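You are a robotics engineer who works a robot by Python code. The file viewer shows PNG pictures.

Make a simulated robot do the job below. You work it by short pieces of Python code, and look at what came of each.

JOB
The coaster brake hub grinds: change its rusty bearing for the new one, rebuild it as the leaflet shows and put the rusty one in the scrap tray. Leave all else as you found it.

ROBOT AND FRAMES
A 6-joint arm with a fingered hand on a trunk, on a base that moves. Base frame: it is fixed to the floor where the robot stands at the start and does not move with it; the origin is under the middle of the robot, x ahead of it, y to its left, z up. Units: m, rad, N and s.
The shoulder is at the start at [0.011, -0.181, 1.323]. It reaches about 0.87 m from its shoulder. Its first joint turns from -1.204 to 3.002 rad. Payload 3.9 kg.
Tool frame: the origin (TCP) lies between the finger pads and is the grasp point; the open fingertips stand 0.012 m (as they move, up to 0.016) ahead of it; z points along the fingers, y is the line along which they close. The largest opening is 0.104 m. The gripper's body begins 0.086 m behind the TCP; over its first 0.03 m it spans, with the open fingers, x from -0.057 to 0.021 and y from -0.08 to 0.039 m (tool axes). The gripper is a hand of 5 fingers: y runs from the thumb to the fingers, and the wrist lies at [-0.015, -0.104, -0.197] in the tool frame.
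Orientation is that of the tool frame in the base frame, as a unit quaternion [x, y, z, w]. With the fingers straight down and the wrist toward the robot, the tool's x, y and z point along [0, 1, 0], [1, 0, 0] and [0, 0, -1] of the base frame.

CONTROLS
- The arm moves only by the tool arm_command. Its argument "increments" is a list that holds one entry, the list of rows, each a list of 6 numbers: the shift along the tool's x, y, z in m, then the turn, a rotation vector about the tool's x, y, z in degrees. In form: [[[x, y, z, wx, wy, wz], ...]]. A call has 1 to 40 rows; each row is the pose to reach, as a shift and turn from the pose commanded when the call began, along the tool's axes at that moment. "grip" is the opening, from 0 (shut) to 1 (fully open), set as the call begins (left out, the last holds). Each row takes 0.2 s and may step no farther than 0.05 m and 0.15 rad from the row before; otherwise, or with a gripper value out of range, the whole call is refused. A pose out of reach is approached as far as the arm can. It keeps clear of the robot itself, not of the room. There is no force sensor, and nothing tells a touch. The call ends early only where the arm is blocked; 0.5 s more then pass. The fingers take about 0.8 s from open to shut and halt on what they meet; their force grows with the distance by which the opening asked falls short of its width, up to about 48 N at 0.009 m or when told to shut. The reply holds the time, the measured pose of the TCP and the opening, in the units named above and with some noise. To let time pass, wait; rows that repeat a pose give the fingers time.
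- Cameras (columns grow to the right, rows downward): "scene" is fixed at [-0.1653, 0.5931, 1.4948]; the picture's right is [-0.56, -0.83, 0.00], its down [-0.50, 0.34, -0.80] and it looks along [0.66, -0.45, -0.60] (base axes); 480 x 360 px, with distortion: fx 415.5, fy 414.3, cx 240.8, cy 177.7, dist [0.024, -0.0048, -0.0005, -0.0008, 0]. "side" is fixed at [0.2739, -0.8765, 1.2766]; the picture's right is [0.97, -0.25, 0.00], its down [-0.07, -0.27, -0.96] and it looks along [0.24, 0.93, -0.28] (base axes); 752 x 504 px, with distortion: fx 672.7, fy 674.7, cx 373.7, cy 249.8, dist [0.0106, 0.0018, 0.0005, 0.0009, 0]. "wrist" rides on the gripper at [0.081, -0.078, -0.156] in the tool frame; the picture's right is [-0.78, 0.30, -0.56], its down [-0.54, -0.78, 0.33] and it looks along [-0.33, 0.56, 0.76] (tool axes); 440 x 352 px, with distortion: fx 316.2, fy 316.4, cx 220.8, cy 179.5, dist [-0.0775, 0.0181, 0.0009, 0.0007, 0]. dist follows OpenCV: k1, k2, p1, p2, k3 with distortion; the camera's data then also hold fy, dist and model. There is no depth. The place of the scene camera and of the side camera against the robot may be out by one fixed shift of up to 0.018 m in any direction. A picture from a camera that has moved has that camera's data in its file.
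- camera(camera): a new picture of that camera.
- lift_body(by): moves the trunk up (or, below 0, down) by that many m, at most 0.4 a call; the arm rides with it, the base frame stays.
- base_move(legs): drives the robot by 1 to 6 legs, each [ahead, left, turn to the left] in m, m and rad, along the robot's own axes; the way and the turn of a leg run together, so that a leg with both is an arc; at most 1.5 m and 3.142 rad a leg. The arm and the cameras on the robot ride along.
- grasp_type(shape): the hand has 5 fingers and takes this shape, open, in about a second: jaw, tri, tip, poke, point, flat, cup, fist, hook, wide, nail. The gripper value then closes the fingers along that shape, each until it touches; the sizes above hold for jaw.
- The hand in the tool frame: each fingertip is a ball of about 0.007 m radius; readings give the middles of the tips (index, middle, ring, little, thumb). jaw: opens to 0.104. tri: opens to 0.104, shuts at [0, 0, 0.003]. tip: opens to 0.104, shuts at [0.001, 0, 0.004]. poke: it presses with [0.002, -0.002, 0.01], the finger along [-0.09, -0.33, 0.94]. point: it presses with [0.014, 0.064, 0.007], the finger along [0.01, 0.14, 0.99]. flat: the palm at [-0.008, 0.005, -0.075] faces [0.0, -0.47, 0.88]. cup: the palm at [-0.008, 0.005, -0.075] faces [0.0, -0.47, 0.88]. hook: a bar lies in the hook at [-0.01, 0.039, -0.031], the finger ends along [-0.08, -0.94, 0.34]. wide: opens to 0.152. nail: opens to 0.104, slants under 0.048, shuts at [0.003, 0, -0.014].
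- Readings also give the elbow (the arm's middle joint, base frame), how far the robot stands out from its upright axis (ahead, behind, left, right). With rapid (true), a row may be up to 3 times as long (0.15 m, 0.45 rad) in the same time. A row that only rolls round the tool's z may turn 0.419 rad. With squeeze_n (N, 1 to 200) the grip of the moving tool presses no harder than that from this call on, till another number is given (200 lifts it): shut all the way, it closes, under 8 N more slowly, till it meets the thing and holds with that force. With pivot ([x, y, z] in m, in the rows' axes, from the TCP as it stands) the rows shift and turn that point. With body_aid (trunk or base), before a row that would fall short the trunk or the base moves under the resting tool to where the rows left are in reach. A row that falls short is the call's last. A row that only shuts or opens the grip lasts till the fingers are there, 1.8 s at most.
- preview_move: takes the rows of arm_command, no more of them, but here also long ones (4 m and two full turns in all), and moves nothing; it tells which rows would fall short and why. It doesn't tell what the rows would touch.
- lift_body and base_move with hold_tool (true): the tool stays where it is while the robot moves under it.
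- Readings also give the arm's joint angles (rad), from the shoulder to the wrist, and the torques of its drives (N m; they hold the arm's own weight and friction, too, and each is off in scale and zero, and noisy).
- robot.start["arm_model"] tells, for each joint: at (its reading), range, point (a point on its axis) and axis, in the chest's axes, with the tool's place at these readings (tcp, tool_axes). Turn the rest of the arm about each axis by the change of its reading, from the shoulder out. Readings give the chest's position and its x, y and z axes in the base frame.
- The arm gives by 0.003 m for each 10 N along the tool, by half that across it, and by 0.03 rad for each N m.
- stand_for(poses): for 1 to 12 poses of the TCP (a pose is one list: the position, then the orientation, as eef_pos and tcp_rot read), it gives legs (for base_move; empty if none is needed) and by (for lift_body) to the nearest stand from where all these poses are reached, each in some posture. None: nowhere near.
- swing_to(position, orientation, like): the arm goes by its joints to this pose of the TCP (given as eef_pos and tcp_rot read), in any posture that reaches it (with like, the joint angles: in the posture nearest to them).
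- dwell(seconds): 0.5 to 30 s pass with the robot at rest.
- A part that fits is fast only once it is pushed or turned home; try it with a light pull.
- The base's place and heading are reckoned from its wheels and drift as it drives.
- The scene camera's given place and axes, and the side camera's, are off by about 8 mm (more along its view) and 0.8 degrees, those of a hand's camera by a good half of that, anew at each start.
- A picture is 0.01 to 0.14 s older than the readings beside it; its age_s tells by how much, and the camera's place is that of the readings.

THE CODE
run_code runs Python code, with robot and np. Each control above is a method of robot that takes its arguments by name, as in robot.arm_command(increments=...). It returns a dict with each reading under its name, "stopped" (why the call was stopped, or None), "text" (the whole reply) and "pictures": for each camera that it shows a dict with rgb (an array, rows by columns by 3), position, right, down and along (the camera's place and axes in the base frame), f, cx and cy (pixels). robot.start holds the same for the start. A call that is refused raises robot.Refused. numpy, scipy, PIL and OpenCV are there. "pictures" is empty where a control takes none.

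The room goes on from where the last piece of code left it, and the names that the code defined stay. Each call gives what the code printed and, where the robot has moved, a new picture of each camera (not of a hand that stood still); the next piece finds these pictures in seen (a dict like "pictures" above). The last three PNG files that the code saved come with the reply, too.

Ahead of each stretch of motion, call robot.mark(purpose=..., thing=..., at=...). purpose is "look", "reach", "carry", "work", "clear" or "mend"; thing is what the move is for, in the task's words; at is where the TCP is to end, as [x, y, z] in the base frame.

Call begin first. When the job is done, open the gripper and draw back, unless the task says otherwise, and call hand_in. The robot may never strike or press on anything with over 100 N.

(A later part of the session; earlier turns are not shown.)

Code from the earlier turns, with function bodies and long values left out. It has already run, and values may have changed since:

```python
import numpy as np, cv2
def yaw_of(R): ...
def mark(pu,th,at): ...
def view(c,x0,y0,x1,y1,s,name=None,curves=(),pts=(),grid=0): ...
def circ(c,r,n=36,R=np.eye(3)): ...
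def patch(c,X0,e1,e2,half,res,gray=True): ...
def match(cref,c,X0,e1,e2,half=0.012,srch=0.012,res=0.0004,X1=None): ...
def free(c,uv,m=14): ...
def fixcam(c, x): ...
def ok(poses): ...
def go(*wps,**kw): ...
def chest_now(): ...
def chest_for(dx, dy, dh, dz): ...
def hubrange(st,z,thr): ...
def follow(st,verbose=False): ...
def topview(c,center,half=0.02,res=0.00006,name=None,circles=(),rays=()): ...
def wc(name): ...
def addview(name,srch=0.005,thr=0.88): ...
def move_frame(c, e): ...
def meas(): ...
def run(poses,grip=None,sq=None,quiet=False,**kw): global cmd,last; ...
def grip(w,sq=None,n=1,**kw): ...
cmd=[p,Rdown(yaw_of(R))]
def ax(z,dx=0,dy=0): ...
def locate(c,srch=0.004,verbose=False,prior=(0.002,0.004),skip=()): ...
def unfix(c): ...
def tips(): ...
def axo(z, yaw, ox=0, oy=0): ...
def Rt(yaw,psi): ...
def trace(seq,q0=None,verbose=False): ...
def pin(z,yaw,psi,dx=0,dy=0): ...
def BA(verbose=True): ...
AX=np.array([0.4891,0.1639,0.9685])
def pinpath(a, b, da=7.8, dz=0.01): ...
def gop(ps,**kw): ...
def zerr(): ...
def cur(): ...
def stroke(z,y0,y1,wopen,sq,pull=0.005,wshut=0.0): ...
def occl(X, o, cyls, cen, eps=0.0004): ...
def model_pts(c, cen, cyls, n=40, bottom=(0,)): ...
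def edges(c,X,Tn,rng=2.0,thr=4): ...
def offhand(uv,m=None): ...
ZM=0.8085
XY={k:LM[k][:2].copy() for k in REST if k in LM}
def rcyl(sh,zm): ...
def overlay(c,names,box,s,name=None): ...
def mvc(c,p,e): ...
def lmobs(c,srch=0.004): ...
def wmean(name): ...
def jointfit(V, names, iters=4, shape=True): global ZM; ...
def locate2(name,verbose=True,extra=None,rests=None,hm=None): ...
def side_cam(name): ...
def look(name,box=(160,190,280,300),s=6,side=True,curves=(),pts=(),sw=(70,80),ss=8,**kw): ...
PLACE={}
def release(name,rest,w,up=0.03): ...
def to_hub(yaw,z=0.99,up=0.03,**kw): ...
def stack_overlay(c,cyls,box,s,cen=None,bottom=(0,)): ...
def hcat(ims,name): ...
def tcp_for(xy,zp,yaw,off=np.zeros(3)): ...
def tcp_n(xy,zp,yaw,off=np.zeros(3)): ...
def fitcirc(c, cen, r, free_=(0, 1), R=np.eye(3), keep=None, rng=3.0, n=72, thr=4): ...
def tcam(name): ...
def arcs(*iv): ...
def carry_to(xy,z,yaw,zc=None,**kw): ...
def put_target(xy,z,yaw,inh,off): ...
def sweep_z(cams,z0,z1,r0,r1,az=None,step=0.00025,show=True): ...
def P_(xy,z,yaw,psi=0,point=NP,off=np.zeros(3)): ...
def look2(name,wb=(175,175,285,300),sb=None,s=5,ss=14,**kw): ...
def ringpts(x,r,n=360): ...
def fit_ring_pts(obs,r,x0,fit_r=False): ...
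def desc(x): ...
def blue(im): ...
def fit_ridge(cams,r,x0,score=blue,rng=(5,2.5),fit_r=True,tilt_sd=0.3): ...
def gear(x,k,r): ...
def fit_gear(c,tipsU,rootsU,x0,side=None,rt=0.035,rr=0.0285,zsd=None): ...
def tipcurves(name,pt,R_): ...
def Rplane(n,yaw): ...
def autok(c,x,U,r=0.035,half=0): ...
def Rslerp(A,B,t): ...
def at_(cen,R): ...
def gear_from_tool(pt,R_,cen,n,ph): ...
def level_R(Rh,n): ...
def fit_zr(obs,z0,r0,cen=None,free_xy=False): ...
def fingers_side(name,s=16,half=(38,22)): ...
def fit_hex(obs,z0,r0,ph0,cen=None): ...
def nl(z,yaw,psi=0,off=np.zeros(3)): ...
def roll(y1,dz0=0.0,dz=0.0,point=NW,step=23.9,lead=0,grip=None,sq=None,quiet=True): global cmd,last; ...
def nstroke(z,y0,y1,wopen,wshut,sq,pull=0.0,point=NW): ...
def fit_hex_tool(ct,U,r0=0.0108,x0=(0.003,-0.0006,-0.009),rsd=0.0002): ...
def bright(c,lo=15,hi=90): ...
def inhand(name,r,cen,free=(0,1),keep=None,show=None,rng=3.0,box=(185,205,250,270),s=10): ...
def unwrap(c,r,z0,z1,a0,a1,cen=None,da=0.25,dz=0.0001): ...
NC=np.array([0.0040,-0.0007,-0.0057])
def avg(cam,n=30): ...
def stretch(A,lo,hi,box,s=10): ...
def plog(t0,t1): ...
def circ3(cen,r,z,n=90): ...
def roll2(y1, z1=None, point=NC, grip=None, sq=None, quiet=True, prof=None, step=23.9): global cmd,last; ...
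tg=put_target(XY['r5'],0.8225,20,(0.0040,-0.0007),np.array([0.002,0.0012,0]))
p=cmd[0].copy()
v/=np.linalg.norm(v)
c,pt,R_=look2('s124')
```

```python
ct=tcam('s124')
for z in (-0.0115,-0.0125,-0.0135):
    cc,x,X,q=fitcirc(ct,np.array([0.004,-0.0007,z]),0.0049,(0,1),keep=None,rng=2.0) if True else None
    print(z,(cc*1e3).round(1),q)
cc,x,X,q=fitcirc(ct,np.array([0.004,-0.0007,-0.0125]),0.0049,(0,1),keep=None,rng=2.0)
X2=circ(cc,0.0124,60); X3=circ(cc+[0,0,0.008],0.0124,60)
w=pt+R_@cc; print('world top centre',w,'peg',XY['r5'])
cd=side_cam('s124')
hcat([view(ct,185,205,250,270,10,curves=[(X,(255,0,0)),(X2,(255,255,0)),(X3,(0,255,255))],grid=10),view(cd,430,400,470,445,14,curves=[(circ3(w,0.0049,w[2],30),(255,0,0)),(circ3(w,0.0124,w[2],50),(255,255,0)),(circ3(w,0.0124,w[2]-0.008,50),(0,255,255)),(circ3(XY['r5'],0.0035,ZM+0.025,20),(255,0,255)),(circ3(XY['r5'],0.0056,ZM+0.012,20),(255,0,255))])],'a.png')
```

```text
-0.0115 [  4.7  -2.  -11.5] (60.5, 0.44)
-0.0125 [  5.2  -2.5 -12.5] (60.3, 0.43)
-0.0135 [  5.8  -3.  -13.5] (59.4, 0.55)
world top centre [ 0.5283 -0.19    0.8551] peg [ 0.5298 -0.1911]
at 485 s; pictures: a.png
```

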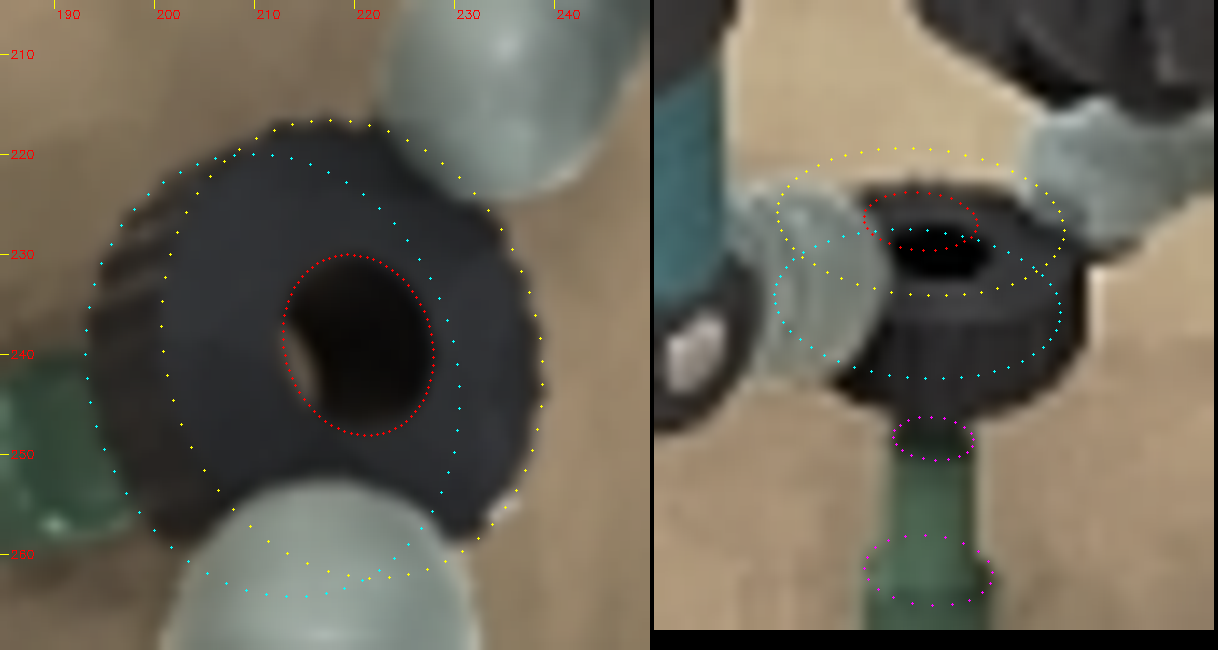

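```python
p=cmd[0].copy(); p[1]-=0.0003
go((np.r_[p[:2],0.8262],20,0.005))
c,pt,R_=look2('s125')
```

```text
t486.5 [ 0.531  -0.1952  0.827 ] yaw 20.1 err [1.2 0.9 0.8] [ 0.01 -0.14  0.11] w17.8 I [  2.8  15.9 -13.4] T [  2.8 -18.4 -14.5] 
s125 true [ 0.5324 -0.1941  0.8265] yaw 20.28 -cmd [2.6 2.  0.3] sd [0.25 0.15 0.36] 0 2
at 487 s; pictures: scene, wrist, side, s125.png
```

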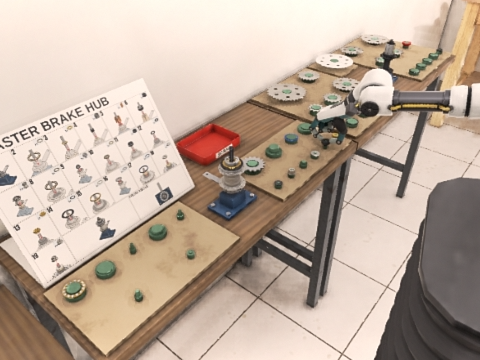

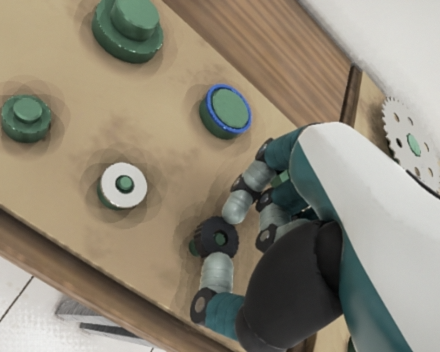

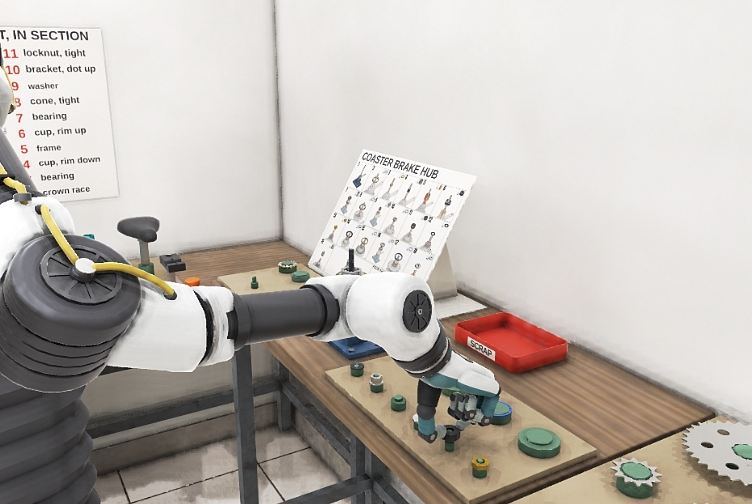

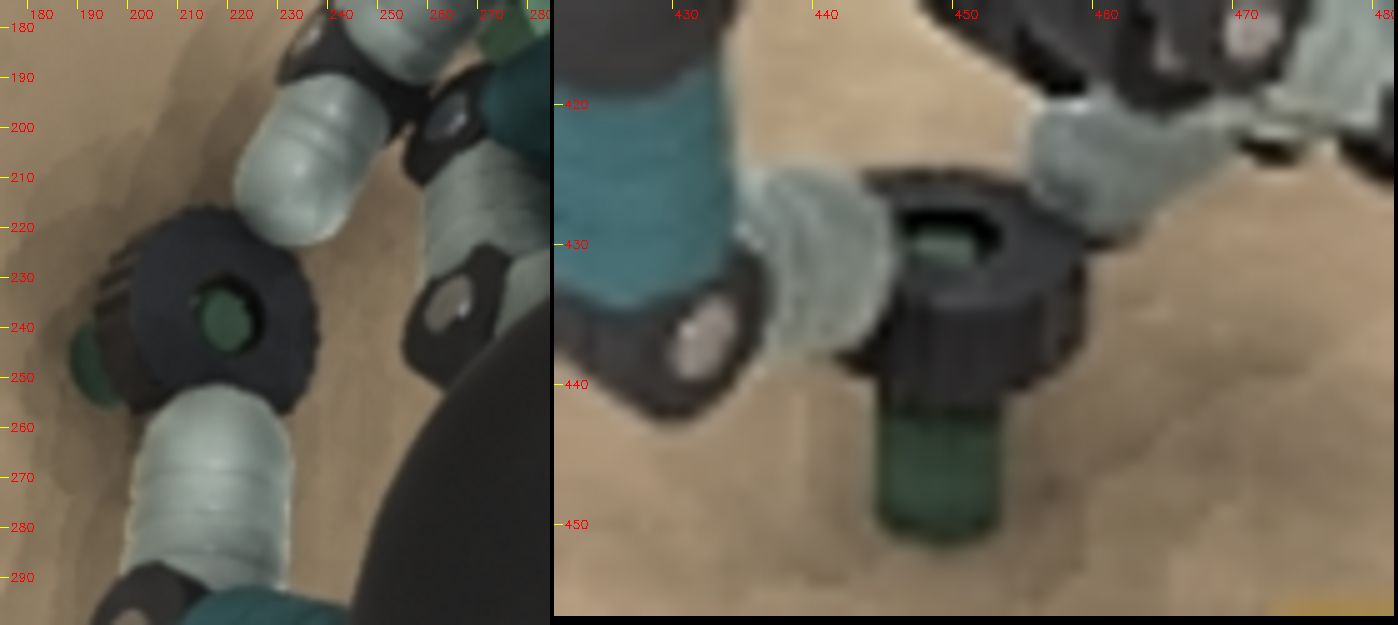

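```python
release('cone','r5',0.030); PLACE['cone']['true']=pt.copy(); PLACE['cone']['inh']=np.array([0.004,-0.00135,-0.0102])
NS=np.array([0.0035,-0.0007,-0.0057])
tg,R=P_(AX,0.9245,20,5,NS)
mark('reach','spacer ring',tg)
p=cmd[0].copy(); v=p[:2]-AX[:2]; v/=np.linalg.norm(v)
go((p+[0,0,0.025],20,0.0125),(np.r_[AX[:2]+v*0.08,0.975],R,0.045,0.145),(tg+[0,0,0.060],R,0.035),(tg+[0,0,0.018],R,0.014),grip=0.046,sq=200)
c,pt,R_=look2('s126',wb=(160,175,285,310),sb=(320,238,385,290),ss=12); tips()
```

```text
t487.9 [ 0.5309 -0.1952  0.8273] yaw 20.1 err [1.1 0.9 1.1] [ 0.02 -0.16  0.08] w29.9 I [  2.1  22.4 -14. ] T [  2.4 -23.  -15.3] 
t491.8 [0.4919 0.1622 0.9352] yaw 20.1 err [ 1.1  0.8 -1.3] [0.13 0.08 0.11] w45.5 I [  0.7  30.  -13.6] T [  0.3 -30.6 -15.2] 
s126 true [0.4912 0.1628 0.9363] yaw 20.20 -cmd [ 0.4  1.5 -0.3] sd [0.22 0.23 0.36] 16 2
tips [[0.7, 30.0, -13.6], [-8.1, -3.9, -46.9], [0.3, -30.6, -15.2]] tau [16.58, 0.54, -0.06, 5.76, -0.6, 0.8, 0.02]
at 492 s; pictures: scene, wrist, side, s126.png
```

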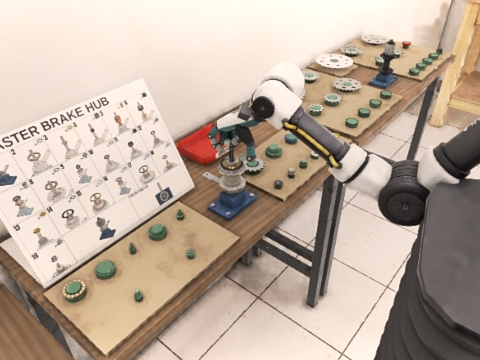

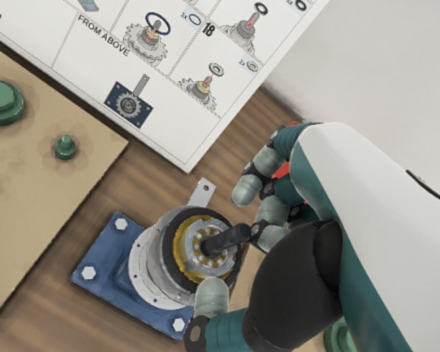

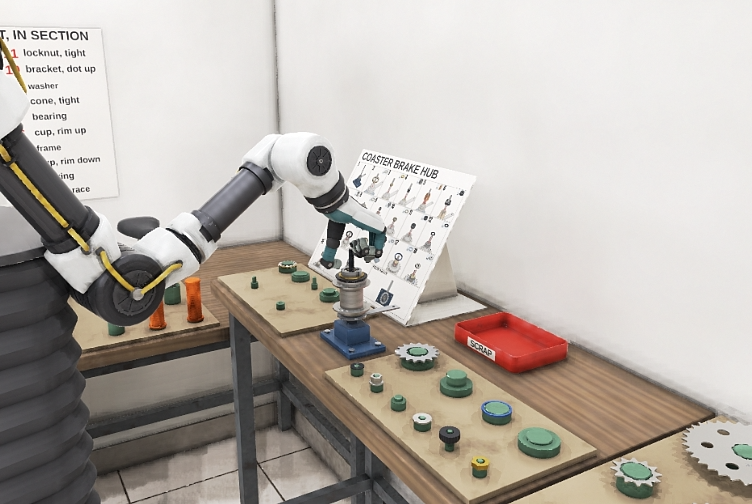

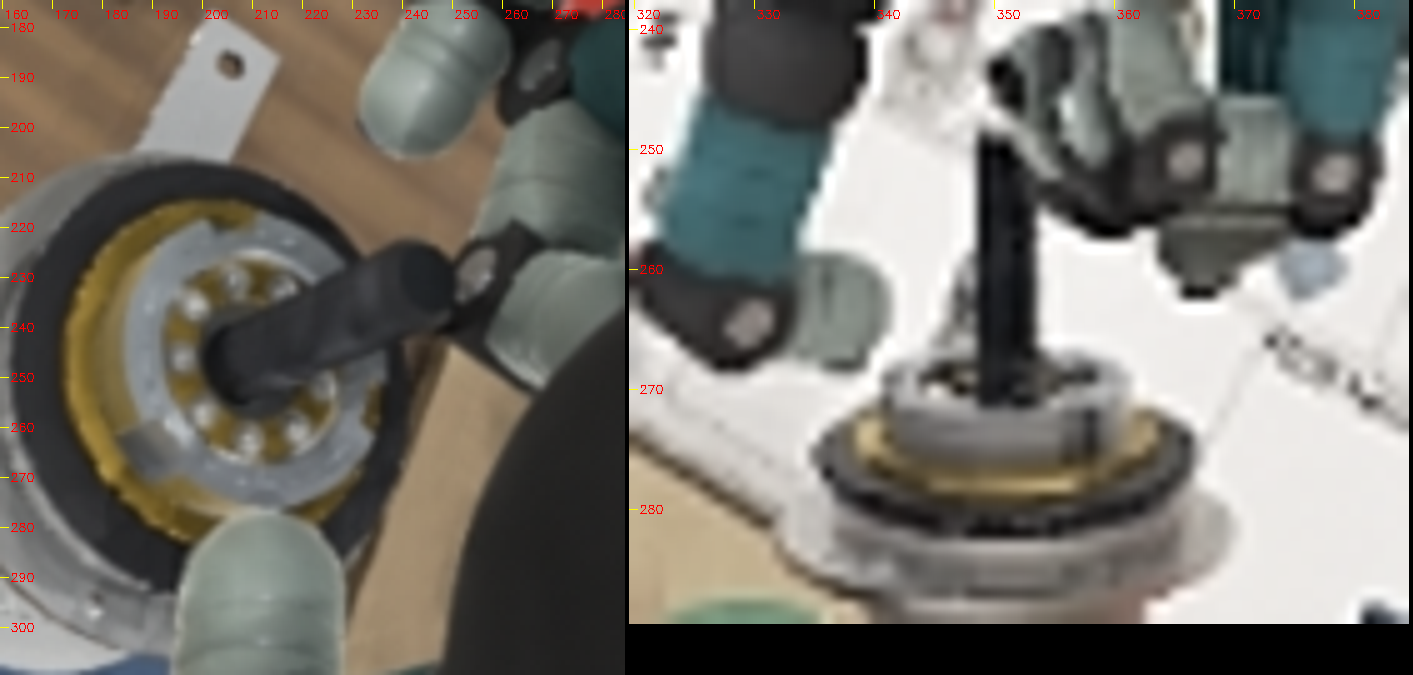

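```python
off=pt-cmd[0]
tg,R=P_(AX,0.9242,20,5,np.array([0.003,-0.0004,-0.0057]),off=off*[1,1,0])
go((tg,R,0.006))
c,pt,R_=look2('s127',wb=(160,175,285,310),sb=(320,238,385,290),ss=12); tips()
```

```text
t493.1 [0.49   0.1601 0.9188] yaw 20.2 err [ 0.1 -0.2  0.5] [0.21 0.14 0.16] w45.1 I [  0.7  30.  -13.6] T [  0.3 -30.6 -15.2] 
s127 true [0.4899 0.1607 0.9188] yaw 20.19 -cmd [-0.   0.5  0.6] sd [0.21 0.16 0.26] 13 2
tips [[0.7, 30.0, -13.6], [-8.1, -3.9, -46.9], [0.3, -30.6, -15.2]] tau [15.45, 0.51, -0.12, 5.47, -0.61, 0.66, 0.0]
at 493 s; pictures: scene, wrist, side, s127.png
```

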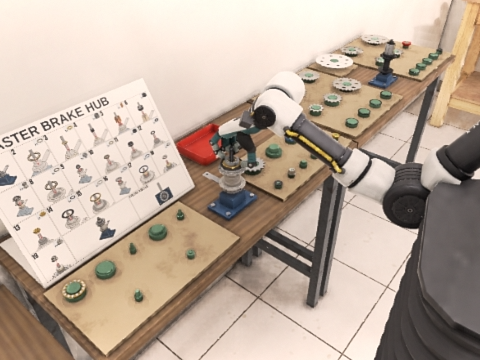

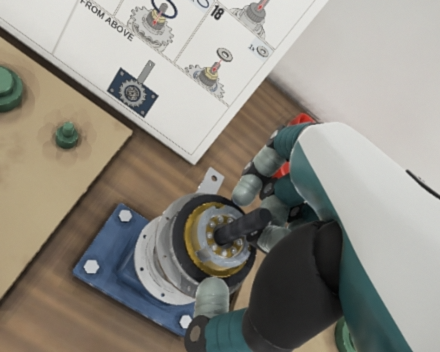

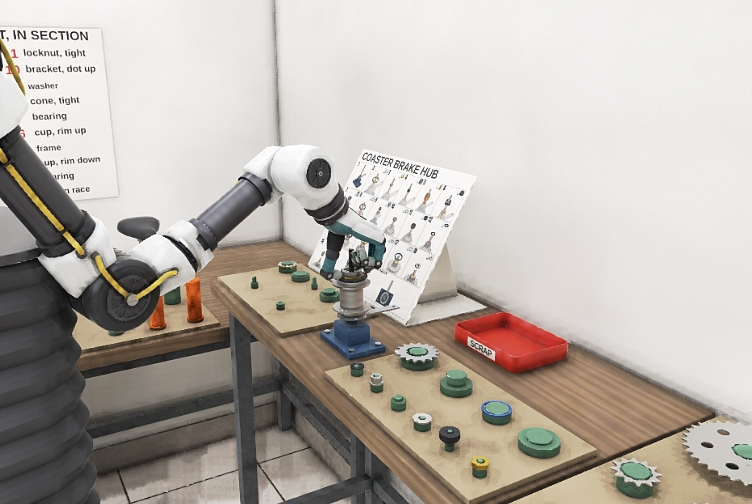

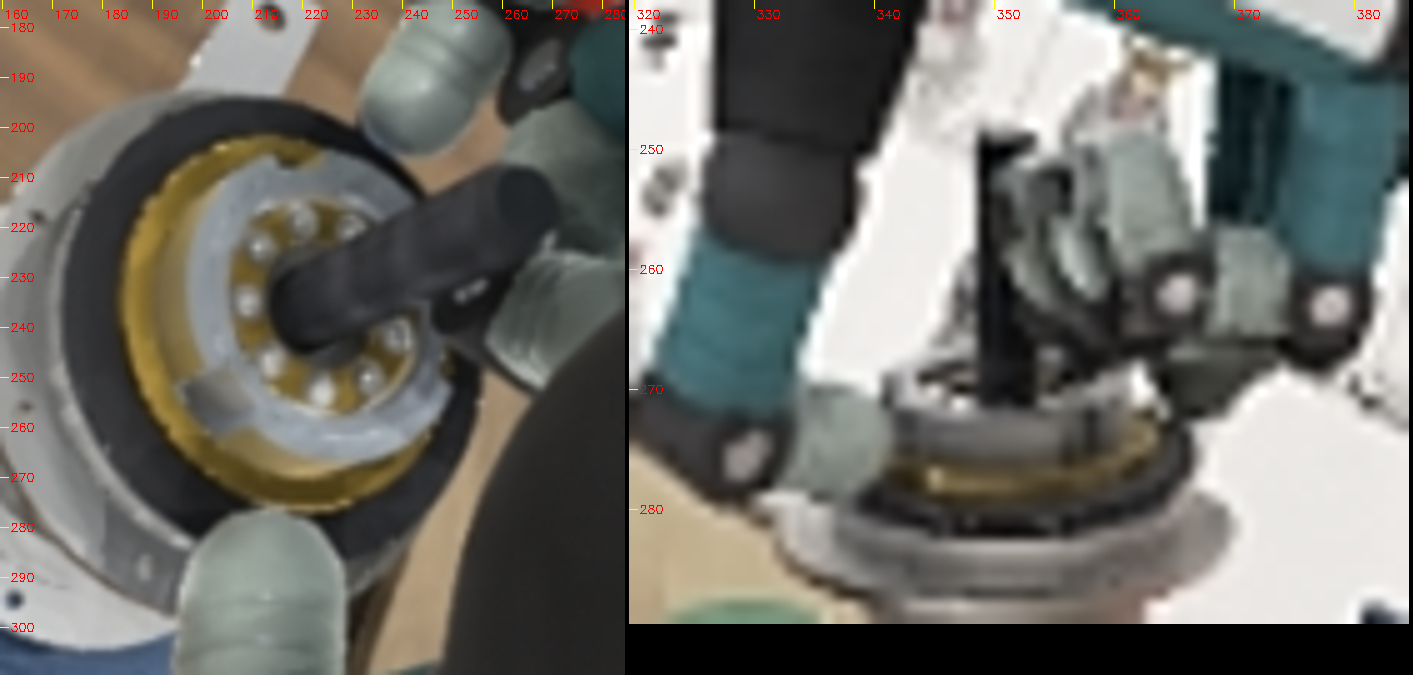

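```python
p=cmd[0].copy(); R=cmd[1].copy()
go((p-[0,0,0.001],R)); grip(0.030,5)
c,pt,R_=look2('s128',wb=(160,175,285,310),sb=(320,238,385,290),ss=12); tips()
```

```text
t493.5 [0.4902 0.1603 0.9186] yaw 20.2 err [0.3 0.  1.3] [0.2  0.13 0.15] w45.1 I [  0.7  30.  -13.6] T [  0.3 -30.6 -15.2] 
t494.2 [0.4905 0.1603 0.9183] yaw 20.1 err [0.6 0.  1.1] [0.21 0.1  0.14] w36.0 I [  2.3  24.  -14.4] T [  2.2 -26.6 -14.1] 
s128 true [0.4904 0.1608 0.9184] yaw 20.15 -cmd [0.5 0.6 1.1] sd [0.2  0.17 0.26] 13 2
tips [[2.3, 24.0, -14.4], [-8.1, -3.9, -46.9], [2.2, -26.6, -14.1]] tau [14.78, -0.03, -0.08, 4.77, -0.63, 0.57, -0.02]
at 494 s; pictures: scene, wrist, side, s128.png
```

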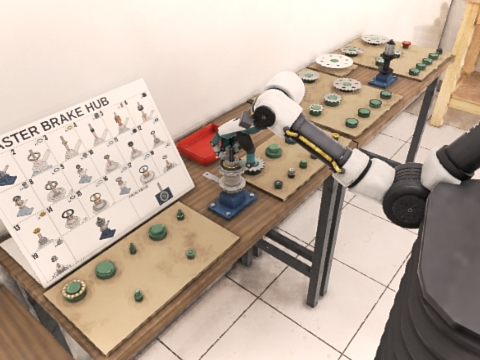

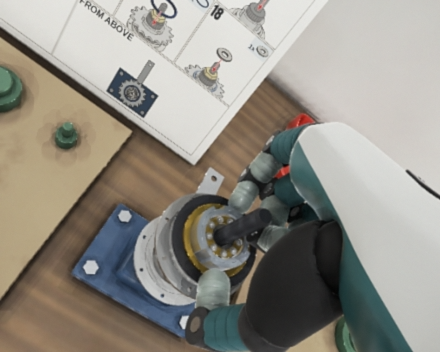

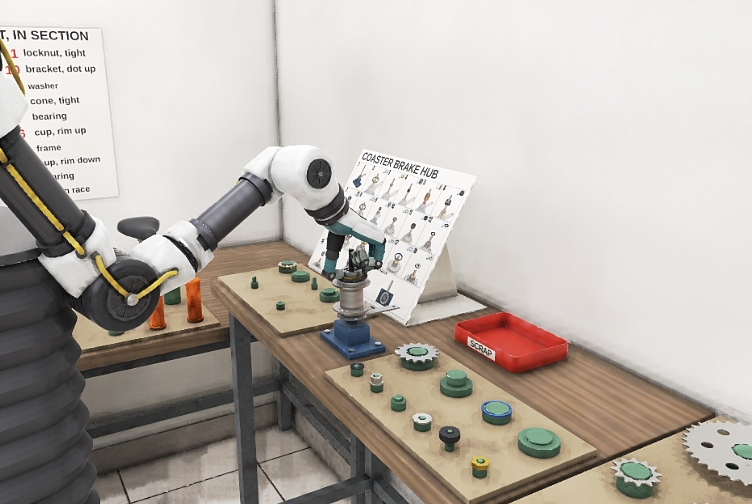

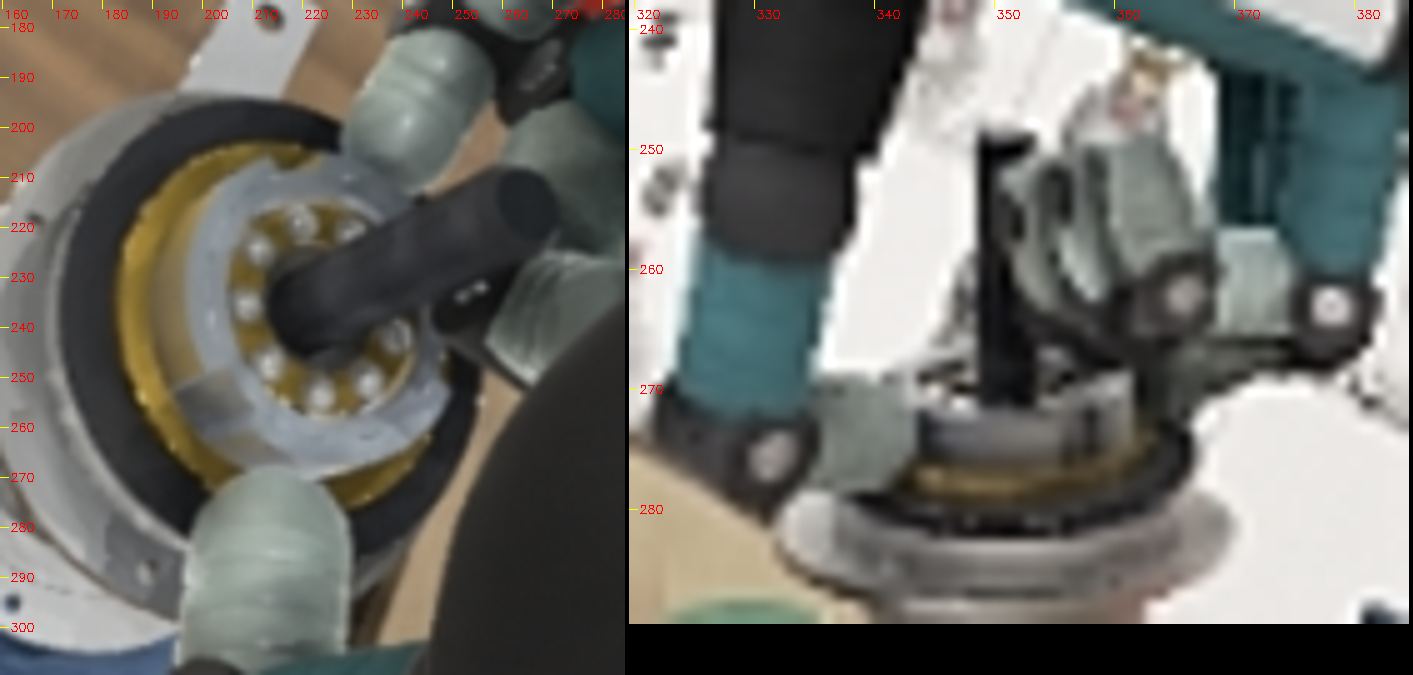

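```python
tgS=P_(XY['R1'],0.8302,20,5,np.array([0.003,-0.0007,-0.0057]))[0]
mark('carry','spacer ring',tgS)
p=cmd[0].copy()
go((p+[0,0,0.019],R,0.0065))
c,pt,R_=look2('s129',wb=(160,175,285,310),sb=(320,238,385,290),ss=12); tips()
```

```text
t495.3 [0.4898 0.159  0.9358] yaw 20.1 err [-0.1 -1.2 -0.5] [0.1  0.07 0.12] w34.3 I [  2.3  24.3 -12.8] T [  1.9 -25.8 -15.5] 
s129 true [0.4898 0.1602 0.9359] yaw 20.17 -cmd [-0.  -0.  -0.4] sd [0.21 0.22 0.31] 16 2
tips [[2.3, 24.3, -12.8], [-7.3, -3.3, -55.6], [1.9, -25.8, -15.5]] tau [17.64, 0.45, -0.06, 5.61, -0.63, 0.96, 0.01]
at 495 s; pictures: scene, wrist, side, s129.png
```

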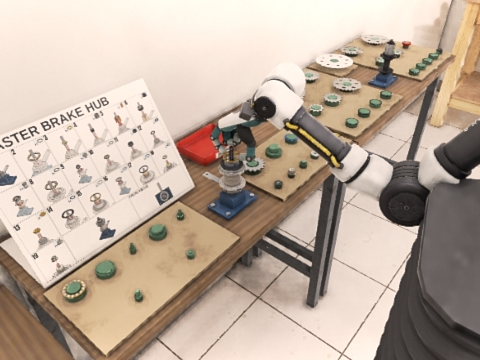

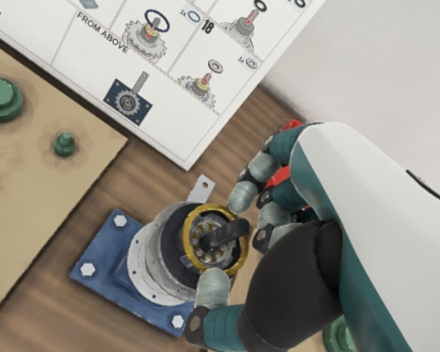

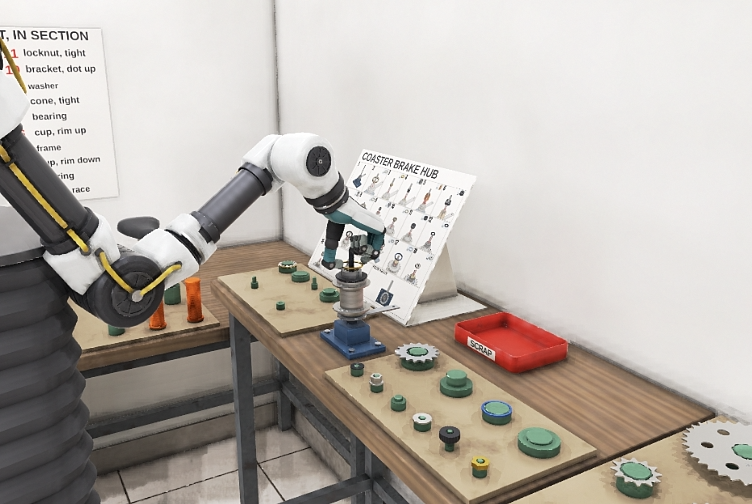

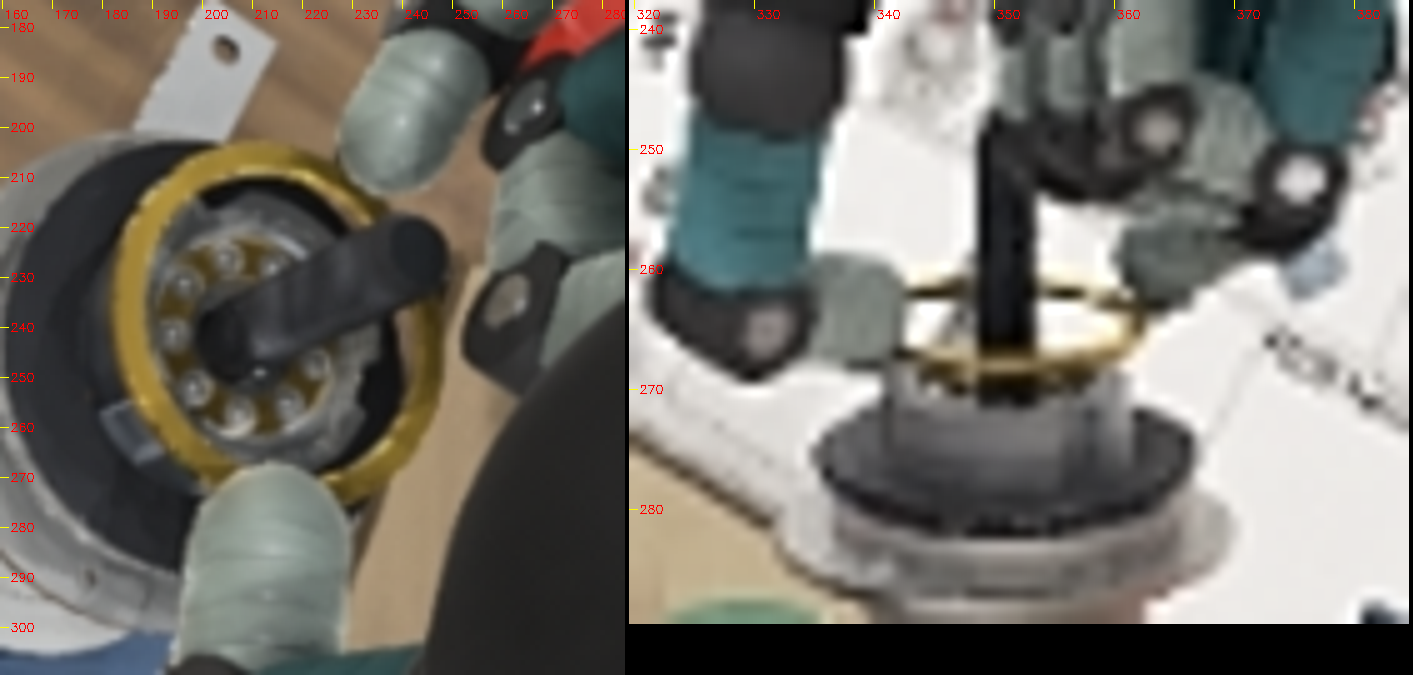

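```python
cc,x=inhand('s129',0.0205,np.array([0.003,-0.0007,-0.0068]),free=(0,1,3,4))
p=cmd[0].copy(); v=tgS[:2]-p[:2]; v/=np.linalg.norm(v)
go((np.r_[p[:2],0.976],R,0.014),(np.r_[p[:2]+v*0.07,0.978],R,0.025),(np.r_[tgS[:2],0.87],R,0.035),(np.r_[tgS[:2],0.836],R,0.017))
c,pt,R_=look2('s130',wb=(150,165,285,310),ss=12); tips()
```

```text
in hand [ 2.1  0.4 -6.8] tilt [-3.6  2.3] r 20.5 (32.1, 0.64)
t498.4 [0.5697 0.0439 0.8345] yaw 20.1 err [ 0.1  0.2 -1.5] [0.27 0.14 0.11] w34.7 I [  1.9  23.6 -14.1] T [  1.9 -25.8 -15.5] 
s130 true [0.57   0.0432 0.8352] yaw 20.19 -cmd [ 0.4 -0.5 -0.8] sd [0.46 0.21 0.55] 1 0
tips [[1.9, 23.6, -14.1], [-8.4, -3.3, -54.7], [1.9, -25.8, -15.5]] tau [17.37, 4.62, -0.16, 6.22, -0.81, 0.85, 0.02]
at 498 s; pictures: scene, wrist, side, s130.png
```

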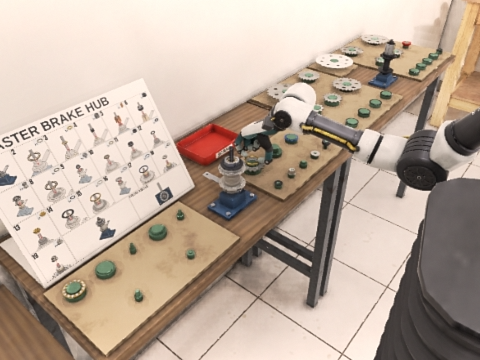

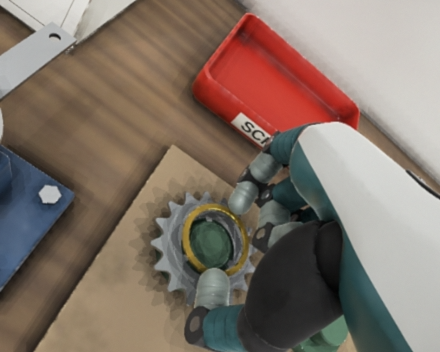

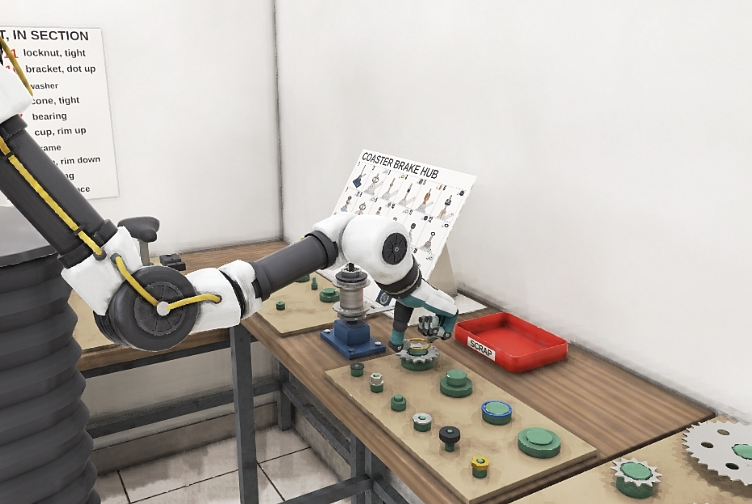

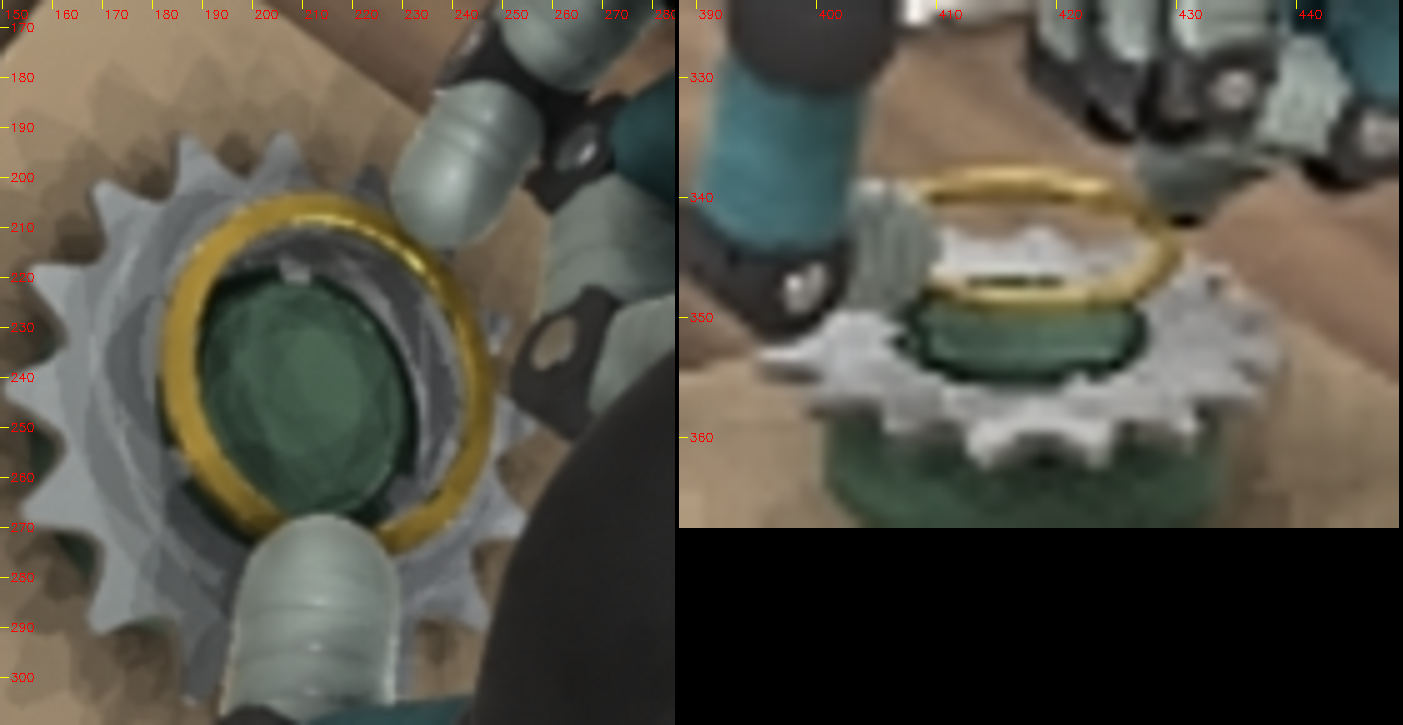

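```python
p=cmd[0].copy(); p[:2]+=[-0.0003,0.0005]
go((np.r_[p[:2],0.8248],R,0.006))
c,pt,R_=look2('s131',wb=(150,165,285,310),ss=12)
release('spacer','R1',0.046); PLACE['spacer']['true']=pt.copy(); PLACE['spacer']['R']=R.copy()
tg,R=P_(AX,0.9218,20,6,np.array([0.002,-0.0004,-0.0057]))
mark('reach','dust cap',tg)
p=cmd[0].copy(); v=p[:2]-AX[:2]; v/=np.linalg.norm(v)
go((p+[0,0,0.03],R,0.015),(np.r_[AX[:2]+v*0.095,0.975],R,0.04,0.145),(tg+[0,0,0.062],R,0.03),(tg+[0,0,0.016],R,0.016),grip=0.054,sq=200)
c,pt,R_=look2('s132',wb=(155,165,285,320),sb=(315,238,390,290),ss=12); tips()
```

```text
t499.2 [0.5707 0.0448 0.8237] yaw 20.2 err [ 1.4  0.6 -1.1] [0.19 0.09 0.16] w34.8 I [  1.9  23.6 -14.1] T [  1.8 -27.4 -14.7] 
s131 true [0.5714 0.0446 0.8236] yaw 20.22 -cmd [ 2.1  0.4 -1.2] sd [0.52 0.2  0.59] 1 0
t500.5 [0.5708 0.0446 0.8239] yaw 20.1 err [ 1.5  0.4 -0.9] [0.19 0.08 0.14] w45.3 I [  1.7  30.1 -14.4] T [  1.4 -31.7 -15.7] 
t503.5 [0.4903 0.1642 0.932 ] yaw 20.1 err [0.3 1.5 0.1] [-0.09 -0.03  0.05] w53.9 I [ -0.4  34.  -10.6] T [ -0.2 -34.5 -11.3] 
s132 true [0.4903 0.1634 0.9322] yaw 20.17 -cmd [0.3 0.7 0.3] sd [0.23 0.18 0.27] 16 2
tips [[-0.4, 34.0, -10.6], [-7.9, -5.1, -47.7], [-0.2, -34.5, -11.3]] tau [17.71, -0.45, -0.09, 5.53, -0.72, 1.03, 0.05]
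at 504 s; pictures: scene, wrist, side, s131.png, s132.png
```

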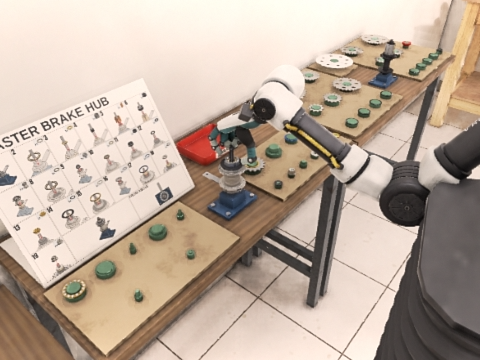

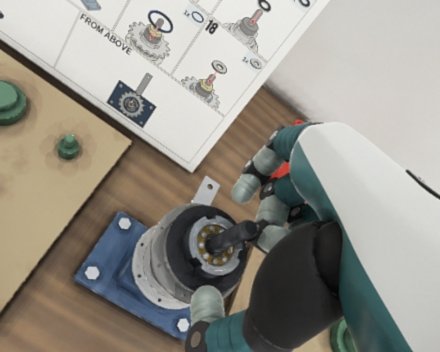

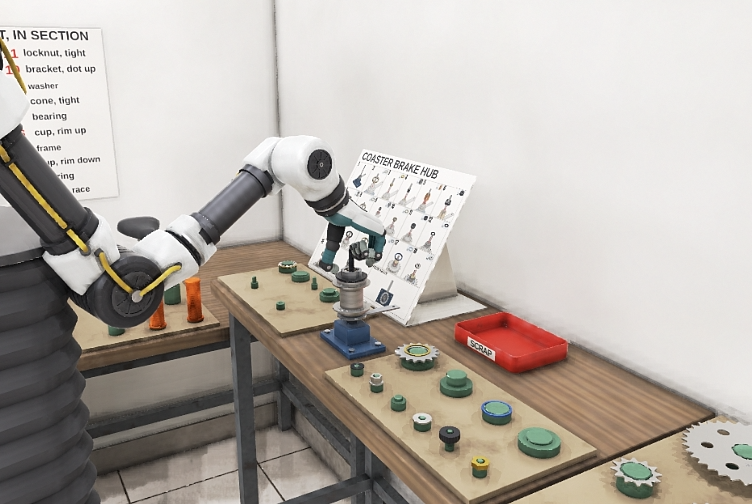

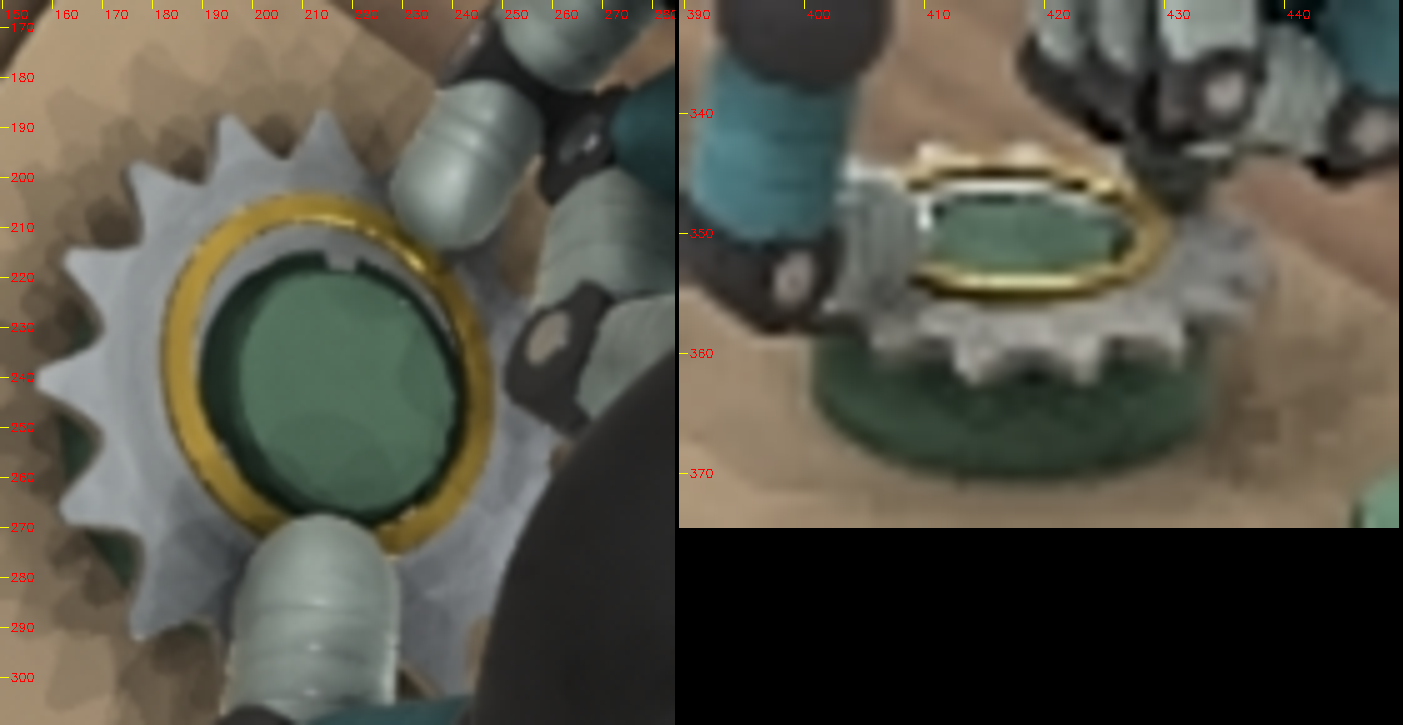

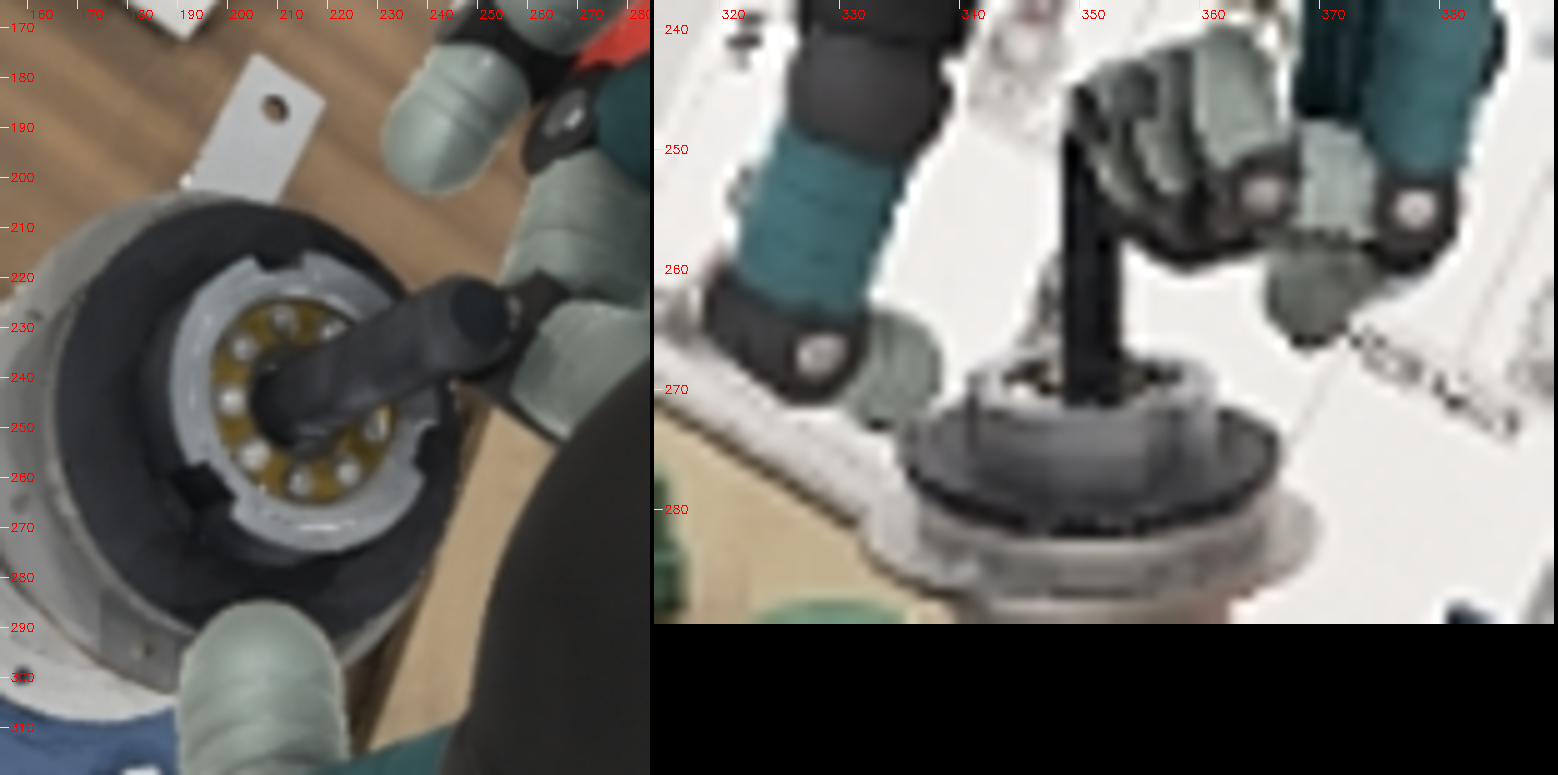

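```python
off=pt-cmd[0]
tg,R=P_(AX,0.9218,20,6,np.array([0.0015,-0.0004,-0.0057]),off=off*[0.7,0.7,0])
go((tg,R,0.006)); grip(0.042,8)
c,pt,R_=look2('s133',wb=(155,165,285,320),sb=(315,238,390,290),ss=12); tips()
```

```text
t504.6 [0.489  0.163  0.9158] yaw 20.0 err [-0.5  0.3 -0.1] [-0.06 -0.02  0.04] w53.9 I [ -0.4  34.  -10.6] T [ -0.2 -34.5 -11.3] 
t505.9 [0.4893 0.1633 0.9174] yaw 20.0 err [-0.2  0.6  1.5] [-0.02 -0.02  0.01] w50.1 I [  0.3  30.3 -12.3] T [  0.1 -31.4 -13.5] 
s133 true [0.4891 0.1635 0.9172] yaw 20.16 -cmd [-0.5  0.8  1.2] sd [0.22 0.17 0.28] 14 2
tips [[0.3, 30.3, -12.3], [-7.9, -4.0, -51.9], [0.1, -31.4, -13.5]] tau [14.74, 0.3, -0.16, 5.01, -0.61, 0.56, -0.03]
at 506 s; pictures: scene, wrist, side, s133.png
```

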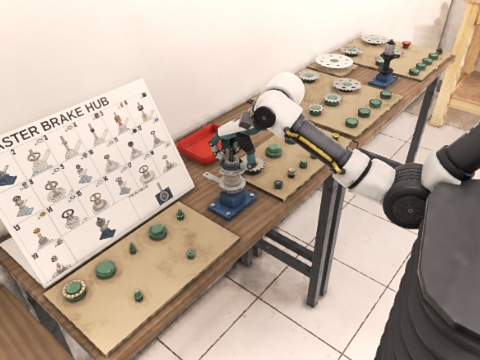

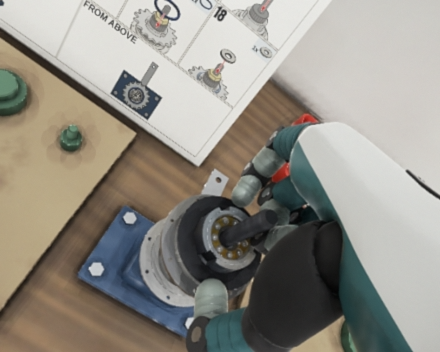

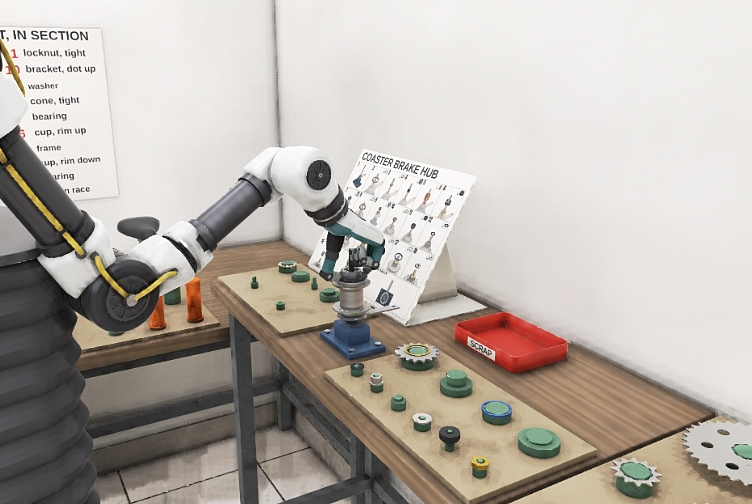

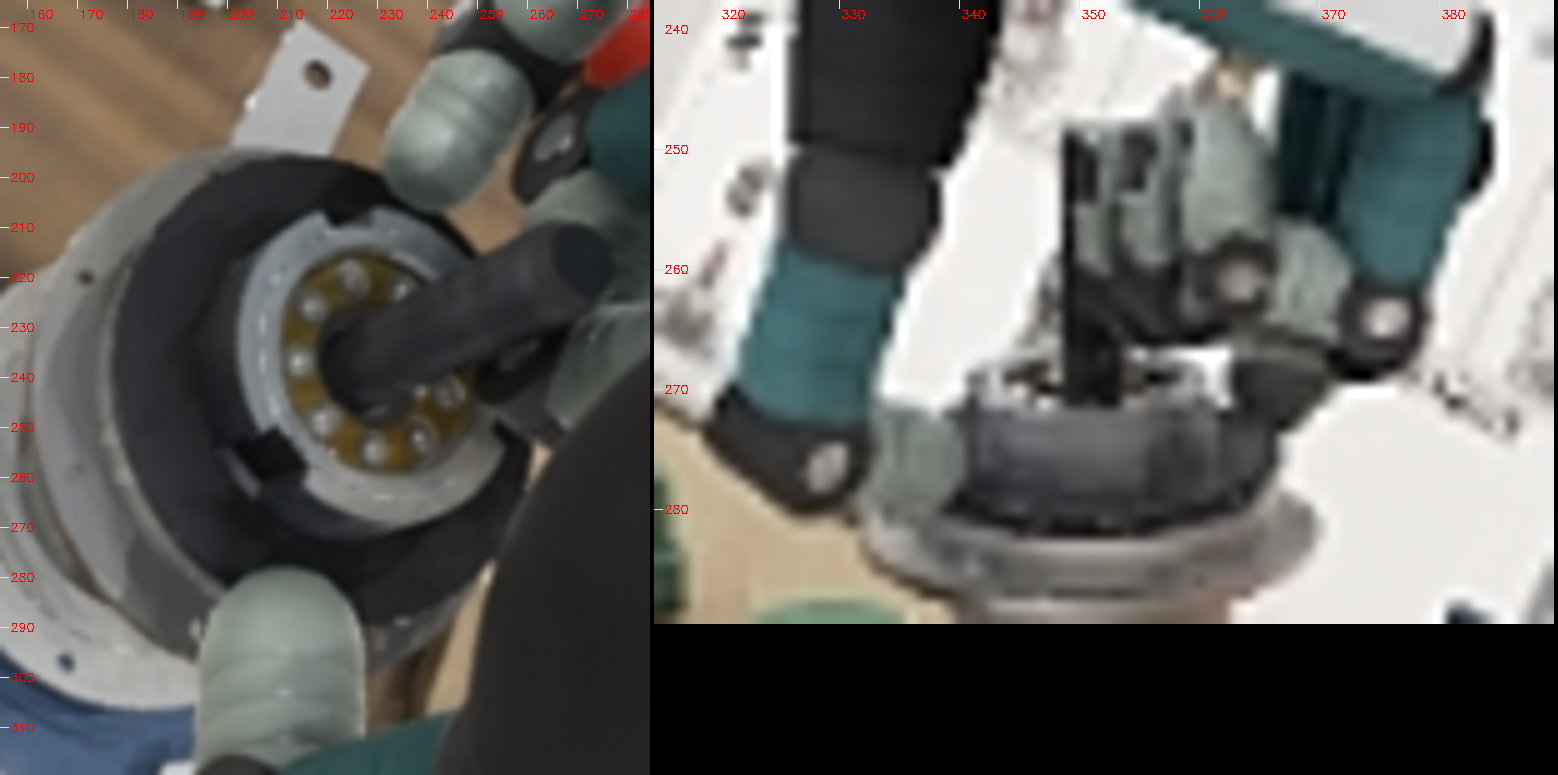

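```python
tgC=P_(XY['R4'],0.8225,20,6,np.array([0.0015,-0.0004,-0.0068]))[0]
mark('carry','dust cap',tgC)
p=cmd[0].copy()
go((p+[0,0,0.020],R,0.005))
c,pt,R_=look2('s134',wb=(155,165,285,320),sb=(315,238,390,290),ss=12); tips()
```

```text
t507.3 [0.4906 0.1626 0.9353] yaw 20.1 err [ 1.  -0.1 -0.6] [-0.11  0.    0.06] w46.0 I [  0.3  30.3 -12.3] T [  1.1 -31.  -13.7] 
s134 true [0.4901 0.1631 0.9353] yaw 20.15 -cmd [ 0.6  0.4 -0.7] sd [0.22 0.19 0.29] 16 2
tips [[0.3, 30.3, -12.3], [-8.1, -4.3, -53.5], [1.1, -31.0, -13.7]] tau [16.65, -0.42, -0.19, 5.92, -0.74, 0.82, -0.01]
at 507 s; pictures: scene, wrist, side, s134.png
```

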